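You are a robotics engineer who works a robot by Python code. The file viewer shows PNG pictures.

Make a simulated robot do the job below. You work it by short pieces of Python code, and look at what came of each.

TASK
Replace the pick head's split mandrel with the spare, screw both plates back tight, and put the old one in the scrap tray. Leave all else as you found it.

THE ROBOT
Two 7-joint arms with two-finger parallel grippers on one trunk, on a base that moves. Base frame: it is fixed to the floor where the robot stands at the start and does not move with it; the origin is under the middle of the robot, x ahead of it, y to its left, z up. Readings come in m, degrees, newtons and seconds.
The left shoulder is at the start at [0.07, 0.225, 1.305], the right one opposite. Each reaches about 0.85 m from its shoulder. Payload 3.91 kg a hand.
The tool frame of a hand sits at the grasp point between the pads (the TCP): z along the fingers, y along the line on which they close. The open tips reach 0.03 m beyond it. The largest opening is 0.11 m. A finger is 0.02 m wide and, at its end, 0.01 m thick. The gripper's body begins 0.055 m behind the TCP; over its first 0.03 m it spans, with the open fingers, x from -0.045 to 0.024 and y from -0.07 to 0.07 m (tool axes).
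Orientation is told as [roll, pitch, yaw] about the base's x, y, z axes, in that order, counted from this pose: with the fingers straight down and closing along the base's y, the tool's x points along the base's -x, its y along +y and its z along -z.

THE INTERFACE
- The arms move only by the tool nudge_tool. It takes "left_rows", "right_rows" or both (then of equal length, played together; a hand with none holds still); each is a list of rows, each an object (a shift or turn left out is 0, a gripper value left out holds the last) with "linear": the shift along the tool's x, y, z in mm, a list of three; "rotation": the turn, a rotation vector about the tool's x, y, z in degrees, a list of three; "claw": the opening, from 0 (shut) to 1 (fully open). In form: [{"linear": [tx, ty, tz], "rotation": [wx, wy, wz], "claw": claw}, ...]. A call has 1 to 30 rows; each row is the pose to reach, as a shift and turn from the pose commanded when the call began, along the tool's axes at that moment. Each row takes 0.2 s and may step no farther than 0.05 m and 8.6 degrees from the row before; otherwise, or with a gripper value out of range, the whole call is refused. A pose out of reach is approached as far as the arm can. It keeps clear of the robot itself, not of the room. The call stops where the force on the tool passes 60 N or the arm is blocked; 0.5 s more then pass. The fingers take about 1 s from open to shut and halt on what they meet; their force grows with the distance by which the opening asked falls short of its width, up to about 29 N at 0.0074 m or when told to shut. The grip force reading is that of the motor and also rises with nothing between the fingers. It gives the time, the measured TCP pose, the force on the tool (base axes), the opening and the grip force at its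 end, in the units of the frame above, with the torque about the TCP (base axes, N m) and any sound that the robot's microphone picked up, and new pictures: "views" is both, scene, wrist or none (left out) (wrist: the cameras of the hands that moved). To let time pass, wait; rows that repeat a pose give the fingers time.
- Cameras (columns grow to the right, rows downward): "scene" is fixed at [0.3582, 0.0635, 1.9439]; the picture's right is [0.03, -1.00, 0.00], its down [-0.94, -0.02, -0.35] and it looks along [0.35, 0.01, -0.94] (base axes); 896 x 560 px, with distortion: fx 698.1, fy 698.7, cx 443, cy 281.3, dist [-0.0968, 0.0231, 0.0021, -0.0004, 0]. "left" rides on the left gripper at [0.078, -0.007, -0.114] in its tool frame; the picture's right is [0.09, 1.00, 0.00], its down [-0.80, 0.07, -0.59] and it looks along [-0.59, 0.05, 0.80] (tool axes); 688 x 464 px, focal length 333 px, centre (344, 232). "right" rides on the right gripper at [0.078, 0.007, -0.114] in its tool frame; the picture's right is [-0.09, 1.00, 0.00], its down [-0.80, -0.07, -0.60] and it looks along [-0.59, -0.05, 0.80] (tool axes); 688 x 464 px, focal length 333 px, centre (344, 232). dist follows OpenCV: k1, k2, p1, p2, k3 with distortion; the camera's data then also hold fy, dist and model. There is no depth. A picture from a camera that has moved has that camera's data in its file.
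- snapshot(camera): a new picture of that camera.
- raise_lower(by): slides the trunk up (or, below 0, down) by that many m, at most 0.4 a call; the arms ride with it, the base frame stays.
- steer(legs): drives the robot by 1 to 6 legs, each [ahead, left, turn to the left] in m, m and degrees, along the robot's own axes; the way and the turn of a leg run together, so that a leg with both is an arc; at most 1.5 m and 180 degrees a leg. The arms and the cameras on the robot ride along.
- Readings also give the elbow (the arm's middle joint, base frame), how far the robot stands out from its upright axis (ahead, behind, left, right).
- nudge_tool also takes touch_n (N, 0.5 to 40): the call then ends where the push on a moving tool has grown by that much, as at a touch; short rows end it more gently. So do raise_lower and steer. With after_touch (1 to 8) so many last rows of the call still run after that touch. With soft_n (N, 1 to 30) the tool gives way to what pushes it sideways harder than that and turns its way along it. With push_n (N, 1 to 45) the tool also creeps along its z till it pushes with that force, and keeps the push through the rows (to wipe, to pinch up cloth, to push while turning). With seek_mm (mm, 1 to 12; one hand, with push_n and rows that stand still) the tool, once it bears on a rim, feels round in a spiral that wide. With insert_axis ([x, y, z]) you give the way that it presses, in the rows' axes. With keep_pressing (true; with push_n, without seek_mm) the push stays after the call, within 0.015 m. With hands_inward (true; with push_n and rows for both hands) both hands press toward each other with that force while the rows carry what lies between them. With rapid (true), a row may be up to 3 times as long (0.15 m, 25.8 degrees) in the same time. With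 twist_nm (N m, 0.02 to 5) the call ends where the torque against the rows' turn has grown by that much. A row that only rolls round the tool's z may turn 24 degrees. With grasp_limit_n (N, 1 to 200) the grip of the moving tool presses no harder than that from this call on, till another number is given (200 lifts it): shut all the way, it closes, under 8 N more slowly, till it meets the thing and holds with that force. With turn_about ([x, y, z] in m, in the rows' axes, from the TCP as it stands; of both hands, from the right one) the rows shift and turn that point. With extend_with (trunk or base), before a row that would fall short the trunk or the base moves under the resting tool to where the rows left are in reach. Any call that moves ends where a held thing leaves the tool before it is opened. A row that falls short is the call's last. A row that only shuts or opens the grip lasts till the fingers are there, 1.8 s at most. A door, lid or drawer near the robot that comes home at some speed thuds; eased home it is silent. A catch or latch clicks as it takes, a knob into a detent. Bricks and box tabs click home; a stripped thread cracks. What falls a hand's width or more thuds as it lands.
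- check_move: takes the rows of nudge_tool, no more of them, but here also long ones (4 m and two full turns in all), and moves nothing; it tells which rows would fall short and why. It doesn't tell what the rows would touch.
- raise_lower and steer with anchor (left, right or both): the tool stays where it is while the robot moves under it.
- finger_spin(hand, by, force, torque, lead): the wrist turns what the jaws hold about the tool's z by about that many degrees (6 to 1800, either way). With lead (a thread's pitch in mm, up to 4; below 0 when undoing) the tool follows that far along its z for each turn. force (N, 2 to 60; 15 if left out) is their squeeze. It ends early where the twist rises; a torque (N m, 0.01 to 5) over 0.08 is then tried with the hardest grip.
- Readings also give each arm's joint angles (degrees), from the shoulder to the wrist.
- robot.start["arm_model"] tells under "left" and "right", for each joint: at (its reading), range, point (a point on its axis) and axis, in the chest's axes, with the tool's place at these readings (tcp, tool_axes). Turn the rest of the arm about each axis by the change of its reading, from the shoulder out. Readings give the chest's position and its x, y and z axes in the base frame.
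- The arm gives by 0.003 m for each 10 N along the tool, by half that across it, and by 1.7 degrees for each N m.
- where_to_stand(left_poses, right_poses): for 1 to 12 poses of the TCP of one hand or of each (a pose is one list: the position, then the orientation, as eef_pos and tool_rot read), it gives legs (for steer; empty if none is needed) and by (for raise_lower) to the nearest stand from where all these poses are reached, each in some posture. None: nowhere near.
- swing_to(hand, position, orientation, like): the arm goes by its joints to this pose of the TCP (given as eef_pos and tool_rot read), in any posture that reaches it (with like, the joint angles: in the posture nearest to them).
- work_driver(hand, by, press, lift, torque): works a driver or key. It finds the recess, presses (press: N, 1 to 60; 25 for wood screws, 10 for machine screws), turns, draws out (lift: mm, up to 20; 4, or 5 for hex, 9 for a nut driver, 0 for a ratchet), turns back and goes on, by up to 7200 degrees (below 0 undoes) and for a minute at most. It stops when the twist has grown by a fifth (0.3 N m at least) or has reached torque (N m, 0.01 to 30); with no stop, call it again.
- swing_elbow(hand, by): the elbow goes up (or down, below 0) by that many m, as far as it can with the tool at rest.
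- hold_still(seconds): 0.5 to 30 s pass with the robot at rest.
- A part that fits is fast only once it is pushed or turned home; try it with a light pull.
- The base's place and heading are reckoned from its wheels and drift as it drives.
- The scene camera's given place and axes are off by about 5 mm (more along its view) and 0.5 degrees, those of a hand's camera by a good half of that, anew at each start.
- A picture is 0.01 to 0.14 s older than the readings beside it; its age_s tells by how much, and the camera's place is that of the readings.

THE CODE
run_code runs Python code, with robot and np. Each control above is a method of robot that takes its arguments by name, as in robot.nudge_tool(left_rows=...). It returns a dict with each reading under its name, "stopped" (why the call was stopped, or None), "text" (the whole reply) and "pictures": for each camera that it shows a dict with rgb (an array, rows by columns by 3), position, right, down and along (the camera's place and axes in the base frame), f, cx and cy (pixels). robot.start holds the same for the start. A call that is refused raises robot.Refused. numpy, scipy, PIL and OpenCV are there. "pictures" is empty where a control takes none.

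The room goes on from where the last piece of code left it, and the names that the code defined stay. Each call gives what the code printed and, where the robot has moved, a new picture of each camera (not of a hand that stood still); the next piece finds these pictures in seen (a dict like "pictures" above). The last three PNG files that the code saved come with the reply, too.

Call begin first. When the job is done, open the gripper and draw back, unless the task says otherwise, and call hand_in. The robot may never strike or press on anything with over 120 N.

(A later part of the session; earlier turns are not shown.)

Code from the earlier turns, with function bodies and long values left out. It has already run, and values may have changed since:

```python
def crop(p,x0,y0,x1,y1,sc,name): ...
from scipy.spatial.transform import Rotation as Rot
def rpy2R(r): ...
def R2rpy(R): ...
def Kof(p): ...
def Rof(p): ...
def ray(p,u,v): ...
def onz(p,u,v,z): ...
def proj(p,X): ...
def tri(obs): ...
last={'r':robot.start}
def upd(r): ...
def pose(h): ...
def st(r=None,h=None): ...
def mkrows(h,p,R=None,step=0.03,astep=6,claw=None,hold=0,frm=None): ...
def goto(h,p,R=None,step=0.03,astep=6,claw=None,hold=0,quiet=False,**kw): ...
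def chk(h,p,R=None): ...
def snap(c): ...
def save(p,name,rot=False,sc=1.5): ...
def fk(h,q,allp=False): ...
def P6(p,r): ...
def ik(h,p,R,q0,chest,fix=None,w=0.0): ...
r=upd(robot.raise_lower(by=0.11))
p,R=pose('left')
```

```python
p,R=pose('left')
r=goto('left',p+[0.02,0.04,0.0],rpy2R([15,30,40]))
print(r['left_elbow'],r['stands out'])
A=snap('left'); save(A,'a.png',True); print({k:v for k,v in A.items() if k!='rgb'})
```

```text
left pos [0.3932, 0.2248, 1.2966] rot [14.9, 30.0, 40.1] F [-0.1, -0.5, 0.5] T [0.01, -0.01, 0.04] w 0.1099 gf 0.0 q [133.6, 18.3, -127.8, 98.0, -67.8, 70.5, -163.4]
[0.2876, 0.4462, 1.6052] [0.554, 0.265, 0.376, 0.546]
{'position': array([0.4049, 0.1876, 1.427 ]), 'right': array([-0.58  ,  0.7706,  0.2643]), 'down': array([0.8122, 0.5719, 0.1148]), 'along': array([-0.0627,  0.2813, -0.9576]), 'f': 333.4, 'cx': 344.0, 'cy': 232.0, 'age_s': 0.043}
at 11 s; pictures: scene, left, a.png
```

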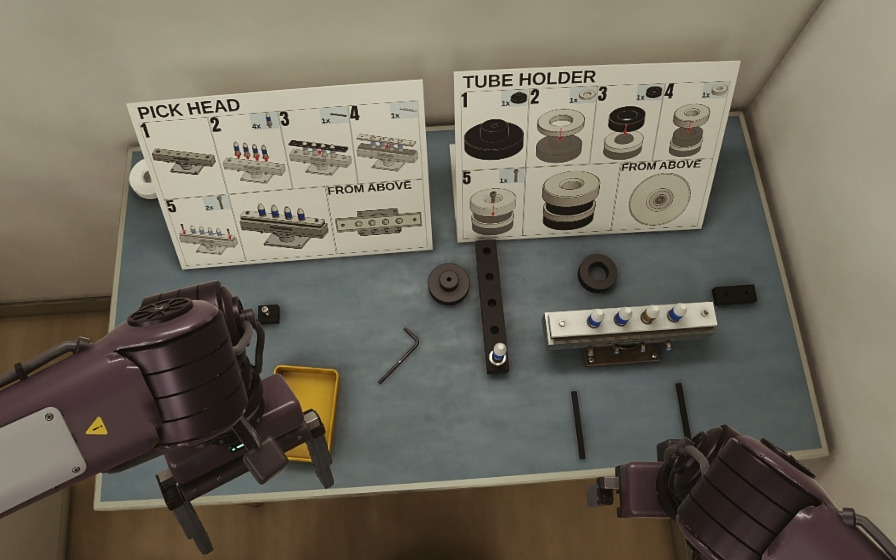

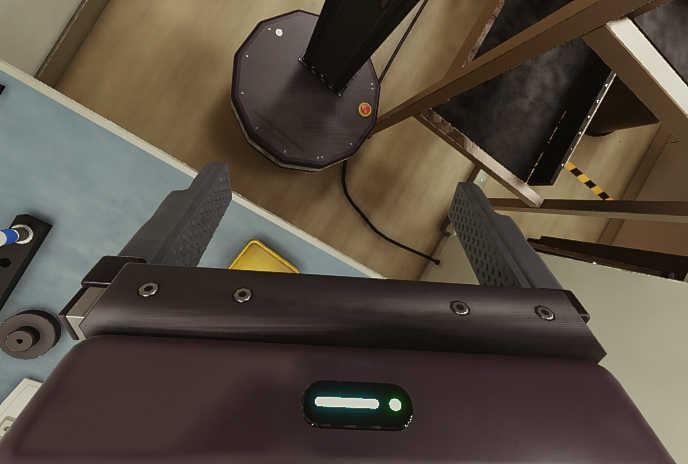

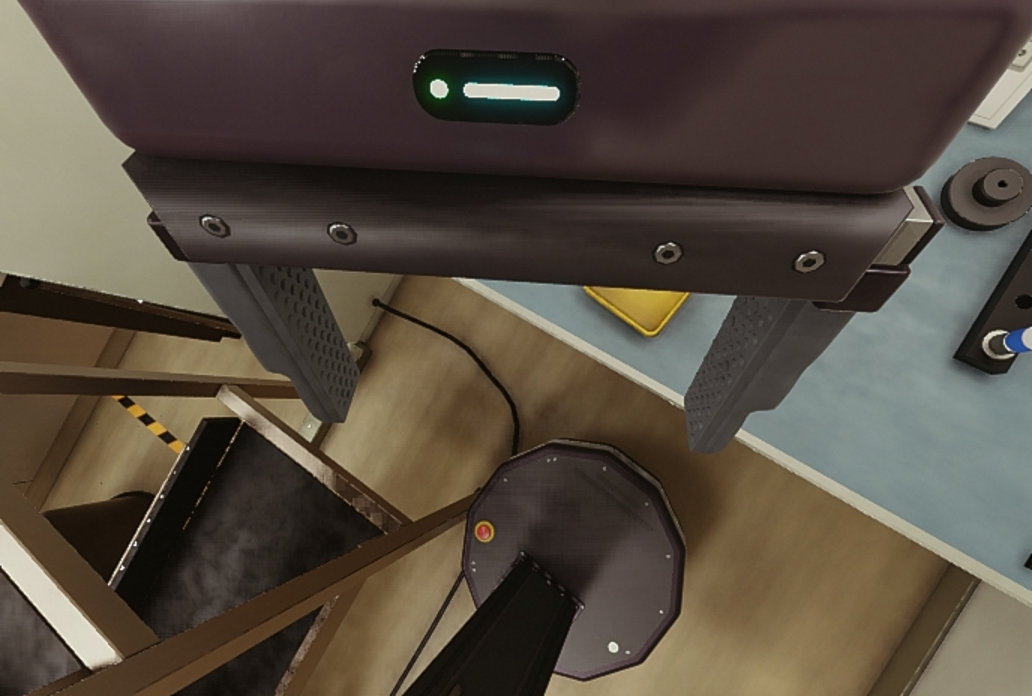

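```python
for n,uv in dict(post1=(372,133),post2=(478,203),cable1=(345,175),cable2=(365,222),cable3=(437,262),basec=(305,90)).items():
    print(n,onz(A,*uv,0.0))
for z in (0.3,0.6,0.9,1.1):
    print(z,onz(A,600,15,z),onz(A,688,208,z),onz(A,620,30,z),onz(A,688,275,z))
crop(A,344,0,688,300,3.5,'a.png')
```

```text
post1 [-0.1141  0.4469  0.    ]
post2 [-0.2022  1.0843  0.    ]
cable1 [0.1078 0.4591 0.    ]
cable2 [0.2182 0.66   0.    ]
cable3 [0.1576 1.0823 0.    ]
basec [-0.0639  0.1154  0.    ]
0.3 [-1.0038  0.868   0.3   ] [-0.7651  1.8707  0.3   ] [-1.038  0.986  0.3  ] [-0.5308  2.122   0.3   ]
0.6 [-0.6288  0.6869  0.6   ] [-0.4536  1.4227  0.6   ] [-0.6539  0.7735  0.6   ] [-0.2818  1.6071  0.6   ]
0.9 [-0.2538  0.5058  0.9   ] [-0.1422  0.9747  0.9   ] [-0.2698  0.5609  0.9   ] [-0.0327  1.0922  0.9   ]
1.1 [-0.0038  0.385   1.1   ] [0.0654 0.676  1.1   ] [-0.0138  0.4193  1.1   ] [0.1334 0.7489 1.1   ]
at 11 s; pictures: a.png
```

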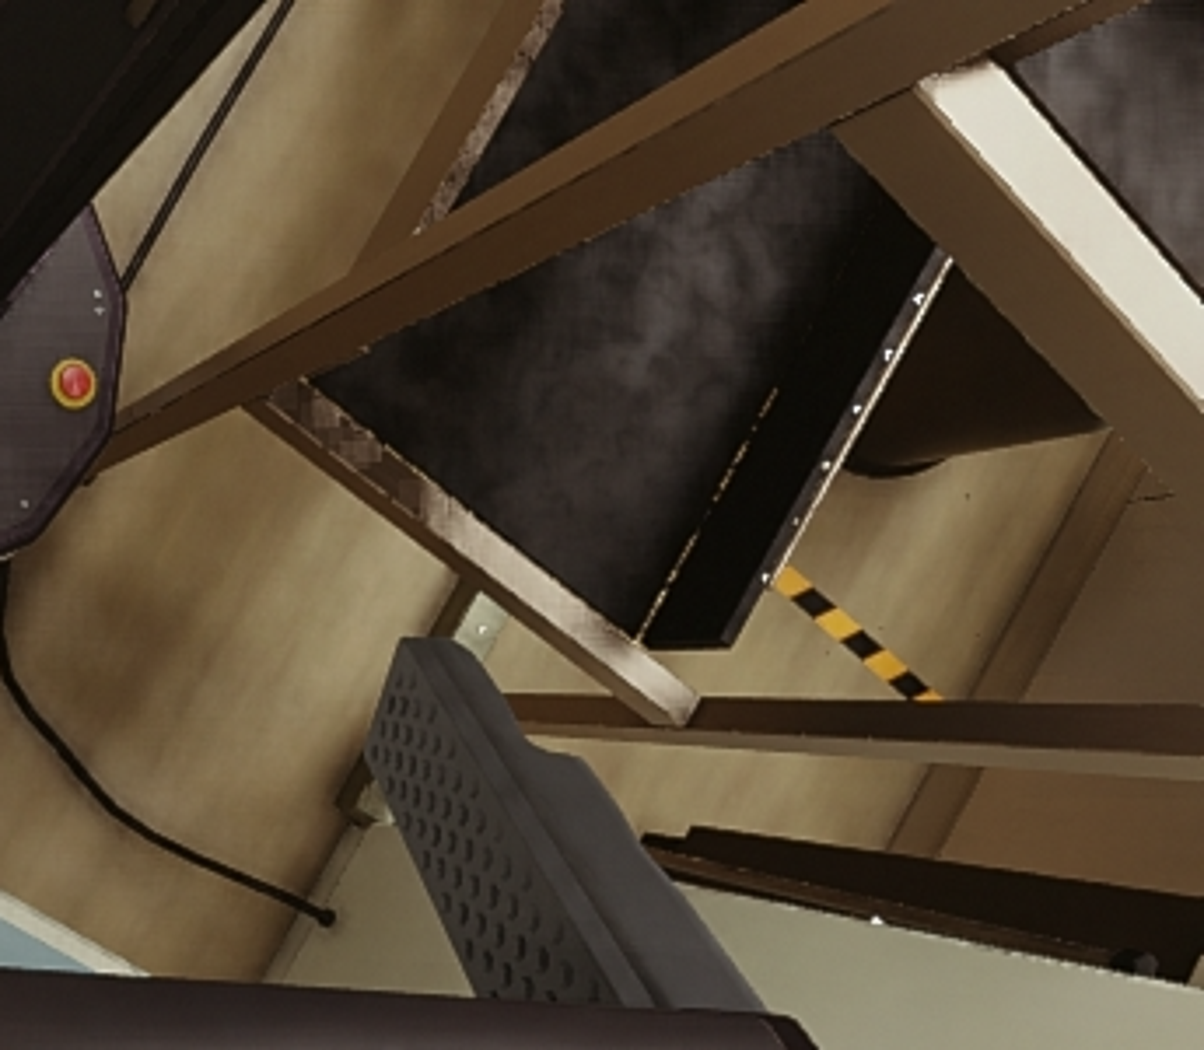

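```python
r=upd(robot.steer(legs=[[0.19,-0.04,0]])); print(r['text'])
```

```text
time_s: 13.1
left_eef_pos: [0.583, 0.1824, 1.2938]
left_tool_rot: [15.2, 30.1, 40.1]
left_force: [0.2, 0.1, 0.0]
left_wrist_torque: [0.01, 0.0, 0.03]
left_grip_width: 0.1099
left_gripper_force: 0.0
left_joint angles: [133.6, 18.1, -128.0, 97.8, -67.8, 70.6, -163.6]
left_elbow: [0.4736, 0.4052, 1.6068]
right_eef_pos: [0.5936, -0.2002, 1.2122]
right_tool_rot: [0.0, 0.1, 0.1]
right_force: [-0.7, 0.4, -0.1]
right_wrist_torque: [0.01, 0.04, 0.01]
right_grip_width: 0.1097
right_gripper_force: 0.0
right_joint angles: [-28.5, 125.7, 27.7, 122.5, -67.5, 22.5, 144.3]
right_elbow: [0.3598, -0.3592, 1.5682]
trunk travel left (down, up): [-0.91, 0.03]
robot x, y, heading: [0.1883, 0.0986, 0.0]
stands out: [0.558, 0.265, 0.375, 0.546]
chest position: [0.1961, 0.1011, 1.4138]
chest axes: [[1.0, 0.0027, -0.0054], [-0.0027, 1.0, 0.0013], [0.0054, -0.0013, 1.0]]
stops so far: 1
at 13 s; pictures: scene, right, left
```

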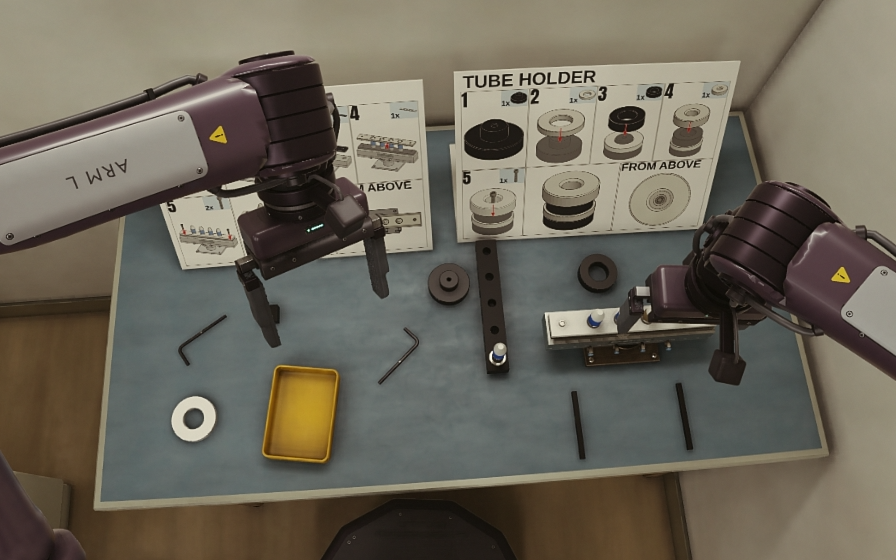

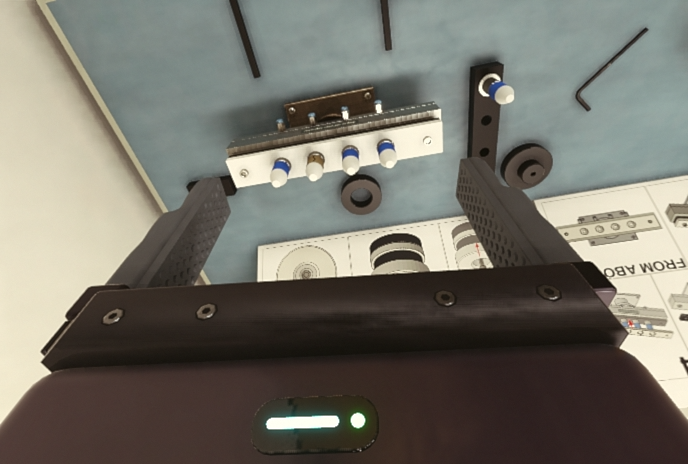

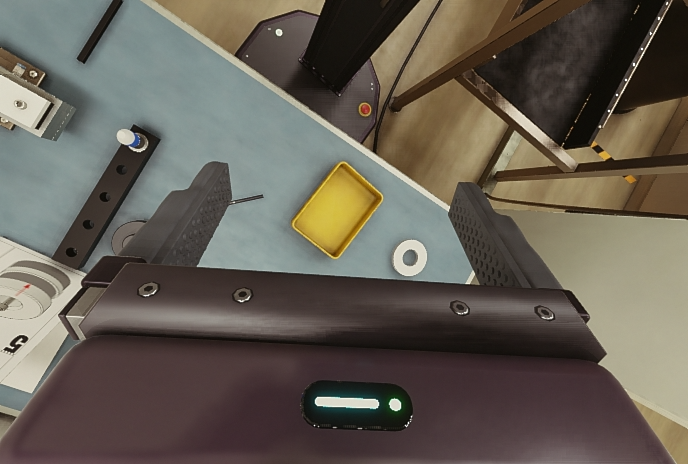

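```python
def chest(): return np.array(last['r']['chest position'])
def qof(h): return np.array(last['r'][h+'_joint angles'])
def simswing(h,q1,n=8):
    q0=qof(h)
    for s in np.linspace(0,1,n+1):
        t,Rt,pts,_=fk(h,q0+(q1-q0)*s,True); c=chest()
        print(round(s,2),'el',np.round(pts[3]+c,2),'wr',np.round(pts[5]+c,2),'tcp',np.round(t+c,2))
qr,e,el=ik('right',[0.63,-0.17,1.07],rpy2R([0,0,0]),[20,10,0,70,0,-90,0],chest()); print(qr,e,el); simswing('right',qr)
ql,e,el=ik('left',[0.63,0.30,1.07],rpy2R([0,0,0]),[20,10,0,70,0,-90,0],chest()); print(ql,e,el); simswing('left',ql)
```

```text
[   2.8291    0.3149    7.3529  113.3065   -0.0121 -115.       -7.3517] 4.585609337025598 [ 0.2973 -0.1268  1.1159]
0.0 el [ 0.36 -0.36  1.57] wr [ 0.59 -0.2   1.41] tcp [ 0.59 -0.2   1.22]
0.12 el [ 0.32 -0.4   1.51] wr [ 0.59 -0.24  1.4 ] tcp [ 0.66 -0.22  1.22]
0.25 el [ 0.29 -0.42  1.44] wr [ 0.58 -0.27  1.38] tcp [ 0.71 -0.25  1.24]
0.38 el [ 0.26 -0.42  1.36] wr [ 0.58 -0.28  1.35] tcp [ 0.74 -0.29  1.25]
0.5 el [ 0.25 -0.39  1.28] wr [ 0.58 -0.29  1.33] tcp [ 0.74 -0.34  1.24]
0.62 el [ 0.25 -0.35  1.21] wr [ 0.59 -0.28  1.3 ] tcp [ 0.72 -0.37  1.2 ]
0.75 el [ 0.26 -0.28  1.16] wr [ 0.6  -0.25  1.27] tcp [ 0.69 -0.35  1.14]
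0.88 el [ 0.28 -0.21  1.13] wr [ 0.61 -0.22  1.26] tcp [ 0.66 -0.28  1.09]
1.0 el [ 0.3  -0.13  1.12] wr [ 0.63 -0.17  1.26] tcp [ 0.63 -0.17  1.07]
[   2.4028   -0.1309   -4.2674  113.8523   -0.0357 -115.        4.3008] 4.961130725053255 [0.2952 0.325  1.1152]
0.0 el [0.48 0.41 1.61] wr [0.68 0.2  1.46] tcp [0.58 0.18 1.3 ]
0.12 el [0.53 0.39 1.54] wr [0.65 0.12 1.4 ] tcp [0.57 0.08 1.23]
0.25 el [0.55 0.38 1.47] wr [0.6  0.06 1.38] tcp [ 0.55 -0.04  1.22]
0.38 el [0.56 0.37 1.39] wr [0.56 0.02 1.39] tcp [ 0.55 -0.13  1.28]
0.5 el [0.54 0.36 1.31] wr [0.56 0.02 1.41] tcp [ 0.6  -0.16  1.37]
0.62 el [0.51 0.35 1.24] wr [0.58 0.05 1.42] tcp [ 0.7  -0.09  1.4 ]
0.75 el [0.45 0.34 1.18] wr [0.62 0.12 1.4 ] tcp [0.78 0.04 1.33]
0.88 el [0.38 0.33 1.14] wr [0.64 0.2  1.34] tcp [0.76 0.19 1.19]
1.0 el [0.3  0.33 1.12] wr [0.63 0.3  1.26] tcp [0.63 0.3  1.07]
at 13 s; pictures: none, as the robot has not moved
```

```python
qr,e,el=ik('right',[0.62,-0.22,1.14],rpy2R([0,-30,0]),[20,12,0,70,0,-90,0],chest(),fix=(1,12)); print(qr,e,el)
try:
    r=upd(robot.swing_to(hand='right',position=[0.62,-0.22,1.14],orientation=[0,-30,0],like=[float(x) for x in qr])); print(r['text'])
except robot.Refused as e: print('REF',e)
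```

```text
[  -4.956    11.9864    2.2197  130.89     62.646  -102.5995  -56.9797] 0.0013610712188161398 [ 0.2573 -0.1857  1.1206]
time_s: 18.6
left_eef_pos: [0.581, 0.1841, 1.2951]
left_tool_rot: [14.9, 30.0, 40.0]
left_force: [-0.1, 0.1, 0.6]
left_wrist_torque: [0.01, 0.0, 0.01]
left_grip_width: 0.1099
left_gripper_force: 0.0
left_joint angles: [133.6, 18.0, -128.0, 97.7, -67.8, 70.6, -163.6]
left_elbow: [0.4736, 0.4052, 1.6068]
right_eef_pos: [0.6225, -0.2206, 1.1388]
right_tool_rot: [-0.1, -29.8, 0.0]
right_force: [0.1, 0.0, -0.1]
right_wrist_torque: [0.01, 0.03, 0.01]
right_grip_width: 0.1097
right_gripper_force: 0.1
right_joint angles: [-4.7, 13.4, 1.6, 130.7, 64.2, -102.9, -57.2]
right_elbow: [0.2552, -0.1924, 1.1218]
trunk travel left (down, up): [-0.91, 0.03]
robot x, y, heading: [0.1884, 0.0986, 0.0]
stands out: [0.555, 0.265, 0.376, 0.394]
chest position: [0.1936, 0.1016, 1.4157]
chest axes: [[1.0, 0.0027, -0.0033], [-0.0027, 1.0, 0.0005], [0.0033, -0.0005, 1.0]]
stops so far: 1
at 19 s; pictures: scene, right
```

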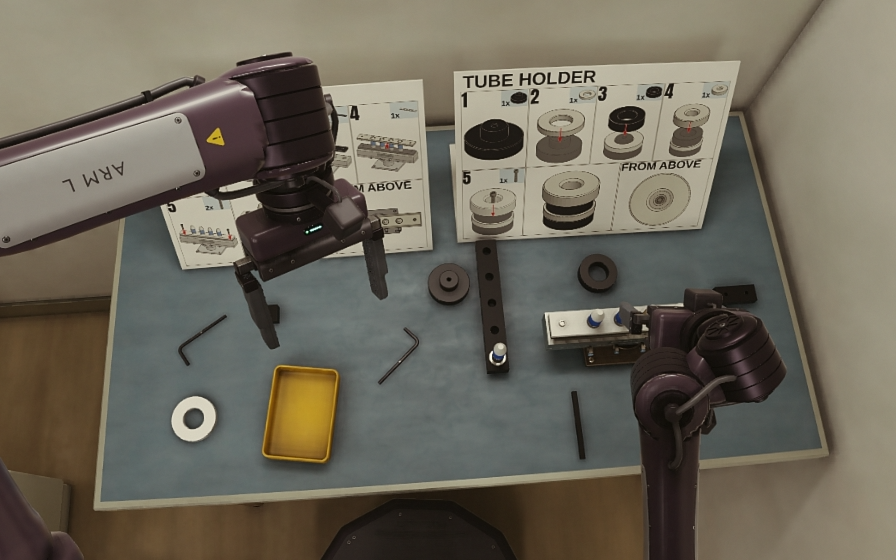

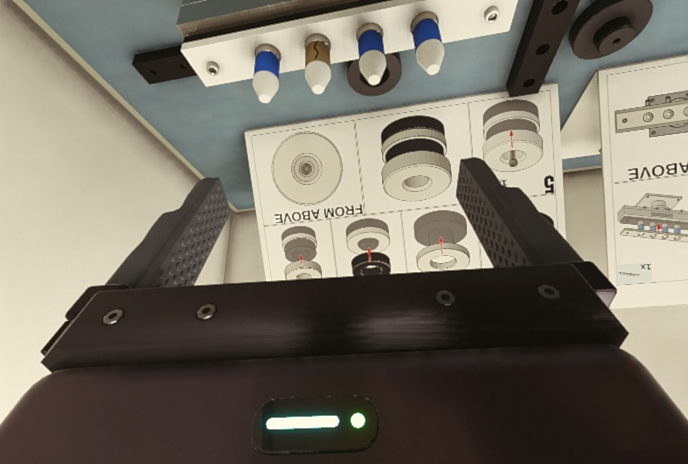

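```python
ql,e,el=ik('left',[0.64,0.38,1.14],rpy2R([0,-30,0]),[20,12,0,70,0,-90,0],chest(),fix=(1,8)); print(ql,e,el); simswing('left',ql)
try:
    r=upd(robot.swing_to(hand='left',position=[0.64,0.38,1.14],orientation=[0,-30,0],like=[float(x) for x in ql])); print(r['text'])
except robot.Refused as e: print('REF',e)
```

```text
[ -4.6178   7.9875  -2.3756 130.3778  43.262  -97.5452 -36.5553] 0.0011562327432763917 [0.2562 0.3686 1.1179]
0.0 el [0.48 0.41 1.61] wr [0.68 0.2  1.46] tcp [0.58 0.18 1.3 ]
0.12 el [0.52 0.4  1.54] wr [0.64 0.12 1.39] tcp [0.55 0.07 1.23]
0.25 el [0.55 0.39 1.46] wr [0.58 0.05 1.38] tcp [ 0.5  -0.06  1.25]
0.38 el [0.55 0.38 1.38] wr [0.54 0.03 1.4 ] tcp [ 0.49 -0.15  1.35]
0.5 el [0.53 0.38 1.3 ] wr [0.54 0.05 1.43] tcp [ 0.56 -0.14  1.47]
0.62 el [0.49 0.37 1.22] wr [0.56 0.1  1.45] tcp [ 0.68 -0.03  1.51]
0.75 el [0.42 0.37 1.17] wr [0.59 0.19 1.43] tcp [0.77 0.13 1.43]
0.88 el [0.34 0.37 1.13] wr [0.59 0.28 1.37] tcp [0.75 0.28 1.28]
1.0 el [0.26 0.37 1.12] wr [0.55 0.38 1.3 ] tcp [0.64 0.38 1.14]
time_s: 25.5
left_eef_pos: [0.6392, 0.3799, 1.1399]
left_tool_rot: [-0.1, -30.0, 0.2]
left_force: [-0.1, 0.6, 0.4]
left_wrist_torque: [-0.01, 0.01, 0.0]
left_grip_width: 0.1099
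left_gripper_force: 0.0
left_joint angles: [-4.8, 7.0, -1.6, 131.0, 40.8, -97.5, -35.3]
left_elbow: [0.2549, 0.3596, 1.1148]
right_eef_pos: [0.6218, -0.2198, 1.1401]
right_tool_rot: [-0.2, -29.8, 0.1]
right_force: [-1.0, -0.2, 0.1]
right_wrist_torque: [0.01, 0.0, 0.03]
right_grip_width: 0.1097
right_gripper_force: 0.0
right_joint angles: [-4.5, 13.5, 1.3, 130.5, 64.1, -102.8, -56.9]
right_elbow: [0.2546, -0.1898, 1.1183]
trunk travel left (down, up): [-0.91, 0.03]
robot x, y, heading: [0.1884, 0.0986, 0.0]
stands out: [0.476, 0.265, 0.346, 0.394]
chest position: [0.1918, 0.1021, 1.415]
chest axes: [[1.0, 0.0027, -0.0025], [-0.0027, 1.0, 0.0002], [0.0025, -0.0002, 1.0]]
stops so far: 1
at 26 s; pictures: scene, left
```

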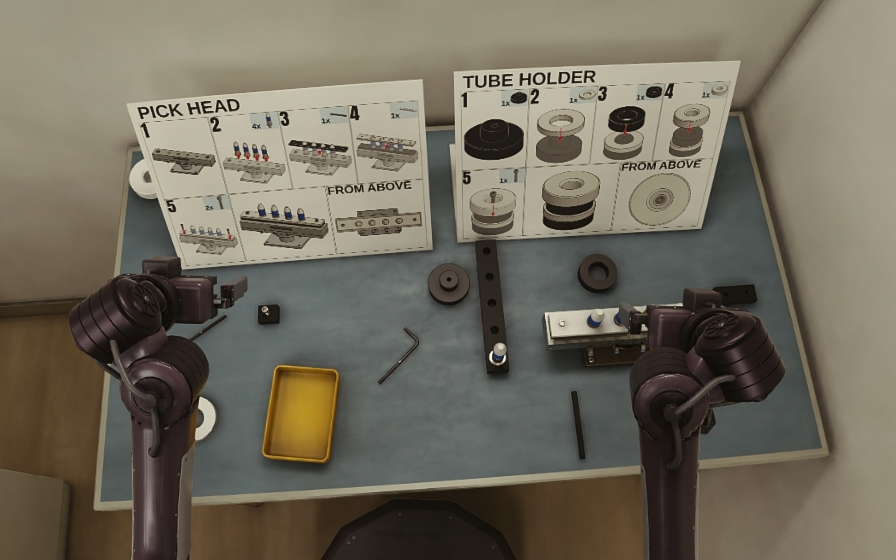

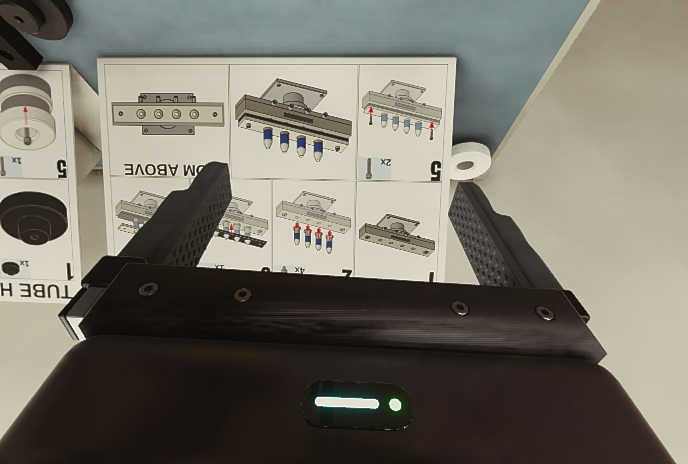

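```python
for ch in ([0.21,0.05,1.41],[0.21,0.05,1.33],[0.21,0.02,1.41]):
  print('chest',ch)
  for n,p,rr in [('A',[0.676,-0.109,1.03],[0,0,0]),('B',[0.698,-0.33,1.03],[0,0,0]),('C',[0.76,-0.433,0.89],[0,0,-84]),('D',[0.687,-0.22,1.0],[0,0,96]),('D-',[0.687,-0.22,1.0],[0,0,-84]),('E',[0.55,-0.22,0.875],[0,0,96]),('F',[0.637,-0.016,0.92],[0,0,0]),('G',[0.54,0.275,0.9],[0,0,45]),('G2',[0.54,0.28,0.89],[25,0,0]),('H',[0.64,0.14,0.875],[0,0,0])]:
    q,e,el=ik('right',p,rpy2R(rr),[20,10,0,70,0,-90,-rr[2]],np.array(ch))
    print(n,np.round(q),round(e,1),np.round(el,2))
```

```text
chest [0.21, 0.05, 1.41]
A [   8.   -0.  -11.  102.    4. -110.    7.] 0.0 [ 0.34 -0.17  1.12]
B [  15.    5.   21.   92.   -4. -108.  -18.] 0.0 [ 0.37 -0.21  1.13]
C [ 36.  20.  20.  34. -11. -74.  67.] 0.0 [ 0.46 -0.28  1.2 ]
D [   8.    1.    6.   97.   -0. -105. -102.] 0.0 [ 0.34 -0.18  1.12]
D- [   8.    1.    6.   97.   -0. -105.   78.] 0.0 [ 0.34 -0.18  1.12]
E [ -19.   -3.   10.  103.   -5.  -84. -102.] 0.0 [ 0.2  -0.16  1.12]
F [  2.  -1. -26.  90.   9. -93.  17.] 0.0 [ 0.31 -0.16  1.11]
G [ 19. -23. -56.  53. -22. -80.  36.] 5.0 [ 0.38 -0.04  1.16]
G2 [ -1. -23. -37.  66.  -3. -64.  39.] 0.0 [ 0.29 -0.05  1.14]
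H [ 15. -16. -39.  59.  17. -81.  24.] 0.0 [ 0.37 -0.08  1.14]
chest [0.21, 0.05, 1.33]
A [   9.   -2.   -9.  112.   -0. -115.    9.] 21.9 [ 0.34 -0.16  1.04]
B [  18.    6.   19.  101.    0. -115.  -20.] 15.2 [ 0.38 -0.21  1.05]
C [ 32.  17.  25.  55. -11. -90.  66.] 0.0 [ 0.44 -0.27  1.1 ]
D [  11.    1.    6.  106.   -0. -115. -102.] 7.2 [ 0.35 -0.18  1.04]
D- [  11.    1.    6.  106.   -0. -115.   78.] 7.1 [ 0.35 -0.18  1.04]
E [ -19.   -3.    9.  116.   -1.  -97. -105.] 0.0 [ 0.2  -0.16  1.04]
F [   4.   -0.  -26.  101.    7. -106.   19.] 0.0 [ 0.32 -0.16  1.03]
G [ 15. -23. -57.  69.  -1. -95.  16.] 4.4 [ 0.36 -0.04  1.07]
G2 [ -4. -23. -42.  81.   2. -77.  38.] 0.0 [ 0.27 -0.04  1.06]
H [ 15. -13. -42.  74.  15. -95.  29.] 0.0 [ 0.37 -0.09  1.06]
chest [0.21, 0.02, 1.41]
A [   9.   -1.  -15.  101.    5. -110.   11.] 0.0 [ 0.34 -0.19  1.12]
B [  14.    3.   17.   94.   -2. -108.  -15.] 0.0 [ 0.37 -0.23  1.12]
C [ 32.  16.  20.  42. -11. -77.  70.] 0.0 [ 0.44 -0.29  1.18]
D [   7.    0.    2.   98.    1. -105.  -99.] 0.0 [ 0.33 -0.21  1.12]
D- [   7.    0.    2.   98.    1. -105.   81.] 0.0 [ 0.33 -0.21  1.12]
E [-20.  -1.   4. 104.  -2. -84. -98.] 0.0 [ 0.19 -0.2   1.12]
F [  5.  -2. -30.  87.  10. -93.  19.] 0.0 [ 0.32 -0.18  1.11]
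G [ 21. -23. -60.  52. -24. -75.  41.] 22.4 [ 0.38 -0.07  1.16]
G2 [  7. -23. -43.  58. -12. -61.  56.] 0.0 [ 0.32 -0.07  1.14]
H [ 18. -21. -39.  52.  18. -78.  26.] 0.0 [ 0.38 -0.08  1.15]
at 26 s; pictures: none, as the robot has not moved
```

```python
r=upd(robot.steer(legs=[[0.02,-0.05,0]])); print(r['stopped'],r['robot x, y, heading'],r['chest position'])
PIC={}
def shot(h,name,show=None,sc=2):
    r=robot.snapshot(camera=h); p=dict(r['pictures'][h])
    if 'right_eef_pos' in r: upd(r)
    if h!='scene': p['tcp'],p['Rt']=pose(h)
    p['hand']=h; PIC[name]=p
    if show: save(p,show,h!='scene',sc)
    return p
r=goto('right',[0.66,-0.22,1.04],rpy2R([0,0,5.8]))
p=shot('right','h0','a.png'); print(robot.snapshot(camera='right').keys())
```

```text
None [0.206, 0.0473, -0.0] [0.2143, 0.0495, 1.4144]
right pos [0.6437, -0.2658, 1.1271] rot [-0.1, -26.2, 0.5] F [-0.2, 0.4, 0.1] T [0.01, 0.0, 0.02] w 0.1097 gf 0.0 q [-3.8, 15.4, -0.5, 128.1, 62.4, -104.9, -53.6]
dict_keys(['stopped', 'text', 'taken', 'pictures'])
at 28 s; pictures: scene, right, left, a.png
```

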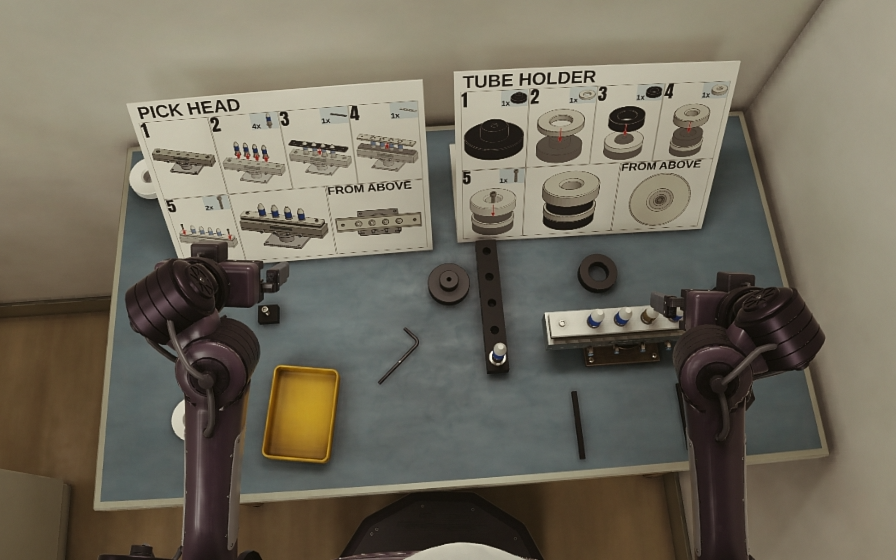

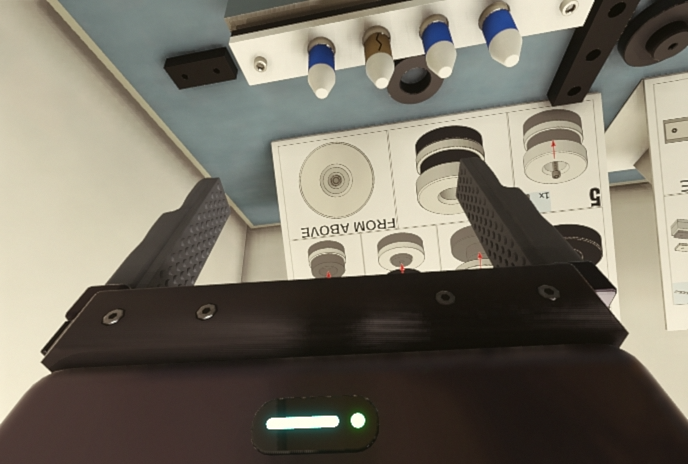

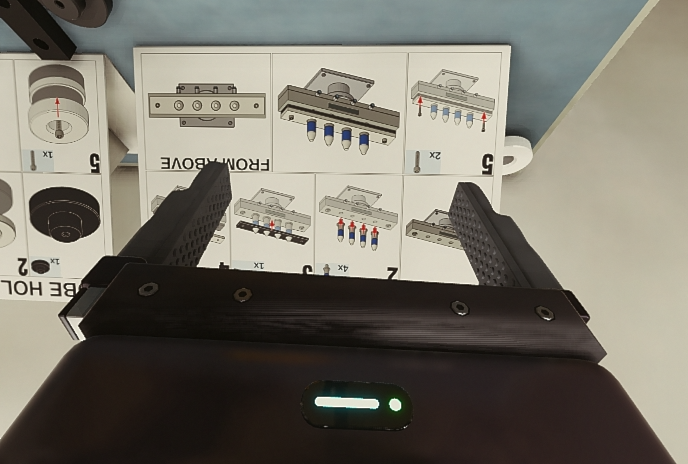

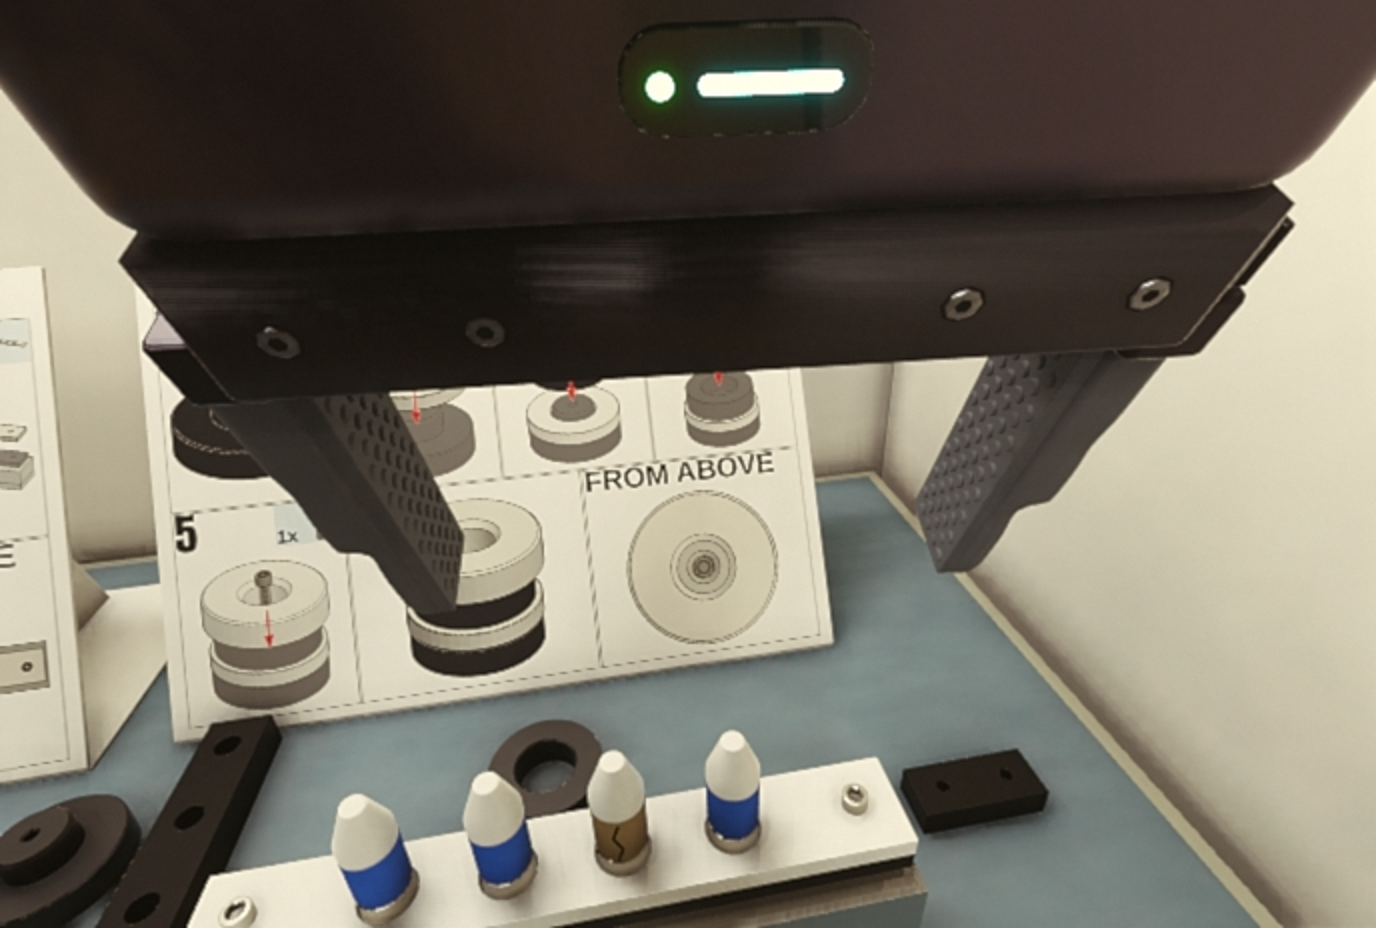

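```python
print(last['r']['text']); print(last['r'].keys())
chk('right',[0.66,-0.22,1.04],rpy2R([0,0,5.8]))
```

```text
time_s: 28.3
left_eef_pos: [0.6614, 0.3286, 1.1398]
left_tool_rot: [-0.2, -30.0, 0.2]
left_force: [-0.1, 0.1, 0.1]
left_wrist_torque: [0.0, 0.0, 0.02]
left_grip_width: 0.1099
left_gripper_force: 0.1
left_joint angles: [-4.8, 6.9, -1.6, 130.9, 40.8, -97.5, -35.3]
left_elbow: [0.2744, 0.3116, 1.1187]
right_eef_pos: [0.6437, -0.2658, 1.1271]
right_tool_rot: [-0.1, -26.2, 0.5]
right_force: [-0.2, 0.4, 0.1]
right_wrist_torque: [0.01, 0.0, 0.02]
right_grip_width: 0.1097
right_gripper_force: 0.0
right_joint angles: [-3.8, 15.4, -0.5, 128.1, 62.4, -104.9, -53.6]
right_elbow: [0.2811, -0.2526, 1.1252]
right hand out of reach, approached as far as the arm can: row 1 (row 1: the arm would meet the robot's body; short by 0.005 m and 1.0 degrees)
right joints allow a turn about the tool's z of: [0.0, -140.0]
trunk travel left (down, up): [-0.91, 0.03]
robot x, y, heading: [0.2058, 0.0475, -0.0]
stands out: [0.477, 0.265, 0.346, 0.388]
chest position: [0.2122, 0.0508, 1.4147]
chest axes: [[1.0, 0.002, -0.0028], [-0.002, 1.0, 0.0003], [0.0028, -0.0003, 1.0]]
stops so far: 1
dict_keys(['stopped', 'text', 'time_s', 'left_eef_pos', 'left_tool_rot', 'left_force', 'left_wrist_torque', 'left_grip_width', 'left_gripper_force', 'left_joint angles', 'left_elbow', 'right_eef_pos', 'right_tool_rot', 'right_force', 'right_wrist_torque', 'right_grip_width', 'right_gripper_force', 'right_joint angles', 'right_elbow', 'right hand out of reach, approached as far as the arm can', "right joints allow a turn about the tool's z of", 'trunk travel left (down, up)', 'robot x, y, heading', 'stands out', 'chest position', 'chest axes', 'stops so far', 'pictures'])
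right hand would fall short: row 1, 2, 3, 4 (row 1: the arm would meet the robot's body; short by 0.024 m and 6.0 degrees; another posture of the arm reaches the last pose; with extend_with the robot looks for a place from which the rows are in reach)
at 28 s; pictures: scene
```

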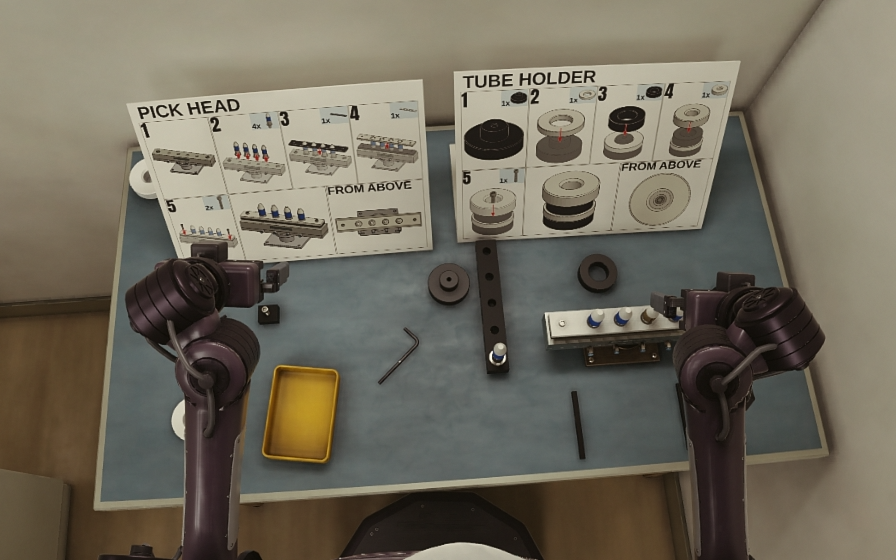

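```python
SKIP=('time_s','left_','right_','trunk travel','robot x','stands out','chest ','stops so far')
def extra(r):
    for l in r['text'].split('\n'):
        if not l.startswith(SKIP) and 'joints allow' not in l: print('  >>',l)
def st(r=None,h=None):
    r=r or last['r']
    for hh in ([h] if h else ['left','right']):
        print(hh,r[hh+'_eef_pos'],r[hh+'_tool_rot'],'F',r[hh+'_force'],'T',r[hh+'_wrist_torque'],'w',r[hh+'_grip_width'],'gf',r[hh+'_gripper_force'],'q',[int(round(x)) for x in r[hh+'_joint angles']])
    extra(r)
def short(r): return any('out of reach' in k for k in r.keys())
def goto(h,p,R=None,step=0.03,astep=6,claw=None,hold=0,quiet=False,**kw):
    for it in range(6):
        rows=mkrows(h,p,R,step,astep,claw,hold)
        more=len(rows)>30
        if R is None: R=pose(h)[1]
        r=upd(robot.nudge_tool(**{h+'_rows':rows[:30]},**kw))
        if r['stopped'] or short(r) or not more: break
    if not quiet or r['stopped'] or short(r): st(r,h)
    return r
def chkpath(h,wps):
    p0,Rc=pose(h); rows=[]; pp,RR=p0,Rc
    for p,rr in wps:
        R=rpy2R(rr) if np.ndim(rr)==1 else rr
        rows.append({'linear':[float(x) for x in Rc.T@(np.array(p)-p0)*1000],'rotation':[float(x) for x in Rot.from_matrix(Rc.T@R).as_rotvec(degrees=True)]})
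    return robot.check_move(**{h+'_rows':rows})['text']
print(chkpath('right',[([0.66,-0.24,1.04],[0,-26,0]),([0.66,-0.22,1.04],[0,-15,0]),([0.66,-0.22,1.04],[0,-8,0]),([0.66,-0.22,1.04],[0,0,0])]))
for yaw in (-30,-60,-90,30,60,90):
    print(yaw,chkpath('right',[([0.66,-0.24,1.04],[0,-26,0]),([0.66,-0.22,1.04],[0,-15,yaw/2]),([0.66,-0.22,1.04],[0,0,yaw])]))
```

```text
right hand would fall short: row 3, 4 (row 3: the arm would meet the robot's body; short by 0.001 m and 7.0 degrees; another posture of the arm reaches the last pose; with extend_with the robot looks for a place from which the rows are in reach)
-30 right hand would fall short: row 2 (row 2: the arm would meet the robot's body; short by 0.007 m and 6.0 degrees; another posture of the arm reaches the last pose; with extend_with the robot looks for a place from which the rows are in reach)
-60 right hand would fall short: row 2 (row 2: the arm would meet the robot's body; short by 0.01 m and 14.0 degrees; another posture of the arm reaches the last pose; with extend_with the robot looks for a place from which the rows are in reach)
-90 every row is in reach
30 every row is in reach
60 every row is in reach
90 every row is in reach
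at 28 s; pictures: scene
```

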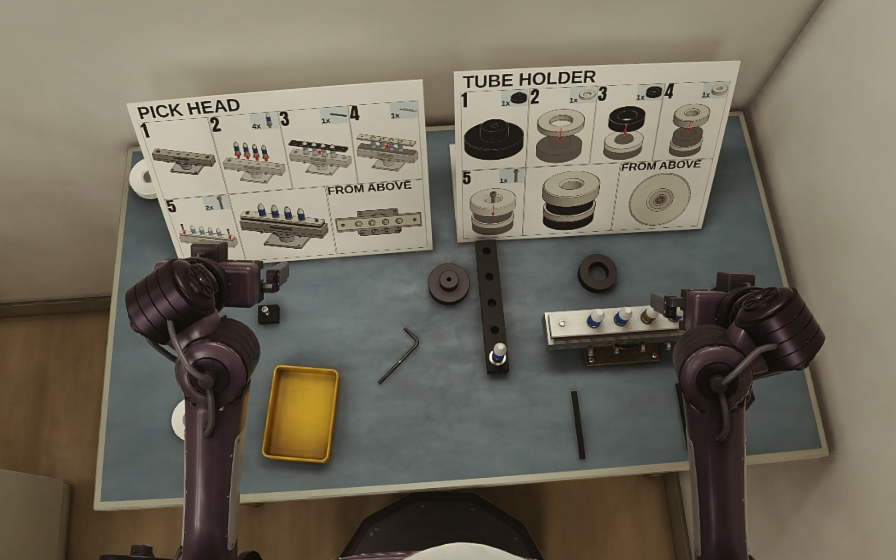

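```python
r=goto('right',[0.66,-0.24,1.06],rpy2R([0,-26,0]))
r=goto('right',[0.66,-0.22,1.06],rpy2R([0,-15,45]))
r=goto('right',[0.685,-0.20,1.055],rpy2R([0,0,95.8]))
p=shot('right','h1','a.png')
```

```text
right [0.6584, -0.2383, 1.0622] [0.0, -26.0, -0.1] F [0.2, -0.4, 0.3] T [-0.05, 0.0, 0.02] w 0.1097 gf 0.0 q [-4, -1, 0, 120, 64, -89, -65]
right [0.6615, -0.221, 1.0571] [0.3, -14.8, 45.3] F [-1.0, -0.8, -0.1] T [0.03, 0.0, -0.01] w 0.1097 gf 0.1 q [3, 3, 4, 112, 45, -111, -90]
right [0.6827, -0.1998, 1.0566] [-0.3, 0.2, 95.7] F [0.5, 0.5, 0.1] T [0.02, -0.02, 0.01] w 0.1097 gf 0.2 q [9, 9, -6, 105, 25, -114, -113]
at 34 s; pictures: scene, right, a.png
```

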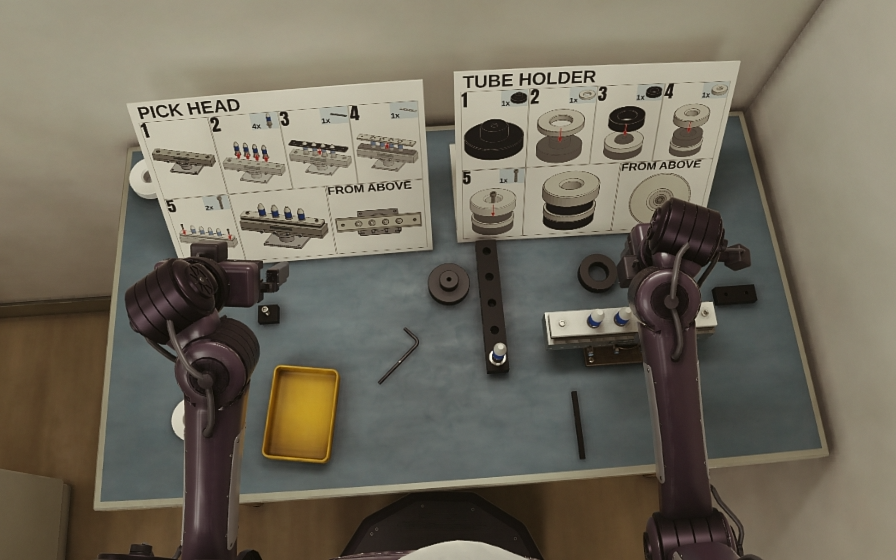

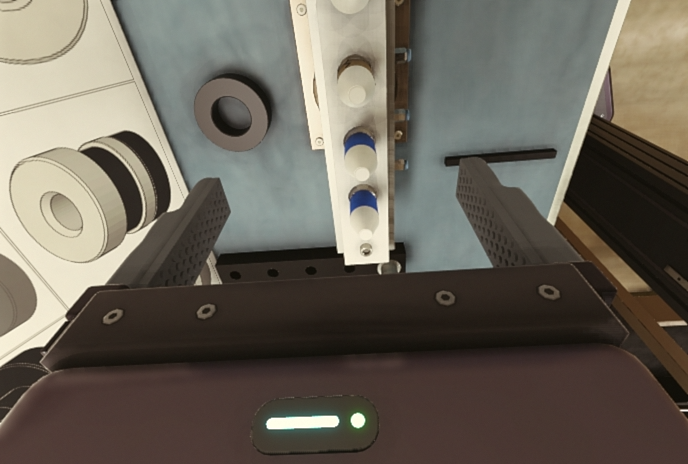

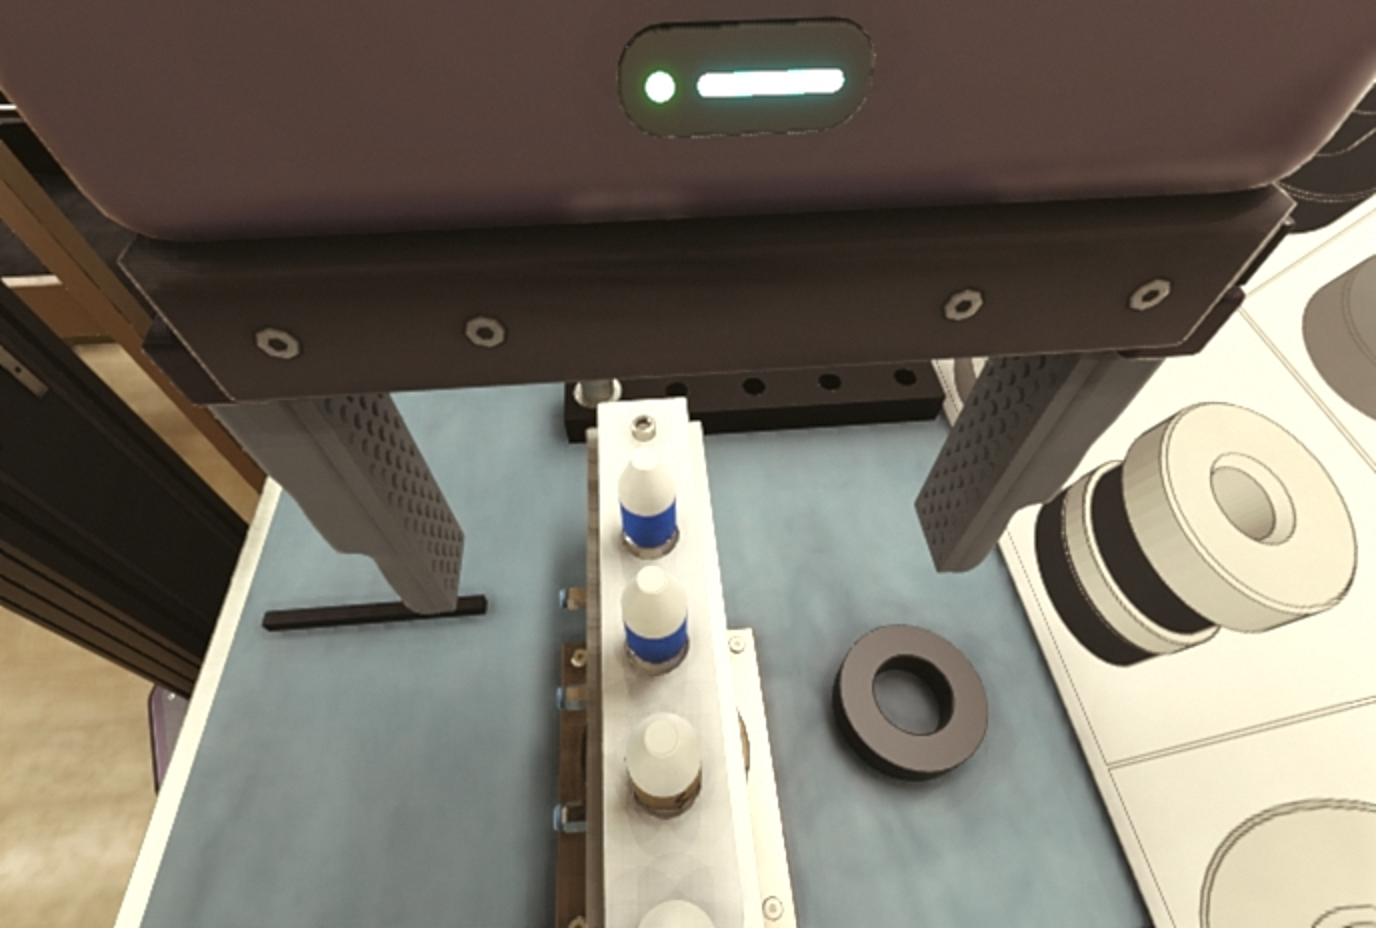

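```python
def U(u,v,sc=2): return (688-u/sc-0.5,464-v/sc-0.5)   # from the rotated, scaled view to raw pixels
a,b=PIC['h0'],PIC['h1']
print('m1 top',tri([(a,*U(355,802)),(b,*U(645,459))]))
print('m2 top',tri([(a,*U(485,779)),(b,*U(651,580))]))
print('m3 top',tri([(a,*U(613,759)),(b,*U(661,739))]))
print('screwL',tri([(a,*U(234,908)),(b,*U(643,423))]))
print('corner',tri([(a,*U(210,877)),(b,*U(684,398))]))
for i,(p,rr) in enumerate([([0.69,-0.27,1.05],[0,0,95.8]),([0.70,-0.33,1.05],[0,0,70]),([0.68,-0.30,1.05],[0,0,130]),([0.66,-0.14,1.05],[0,0,150]),([0.66,-0.12,1.04],[0,0,95]),([0.66,-0.16,1.04],[0,0,45])]):
    print(chkpath('right',[(p,rr)]))
```

```text
m1 top (array([ 0.6692, -0.1566,  1.0063]), [1.27, 1.27])
m2 top (array([ 0.673 , -0.1972,  1.0066]), [0.93, 0.93])
m3 top (array([ 0.6771, -0.2384,  1.0058]), [1.3, 1.3])
screwL (array([ 0.6642, -0.1077,  0.9649]), [1.06, 1.06])
corner (array([ 0.6803, -0.0886,  0.9586]), [1.27, 1.27])
every row is in reach
every row is in reach
every row is in reach
every row is in reach
every row is in reach
every row is in reach
at 34 s; pictures: scene
```

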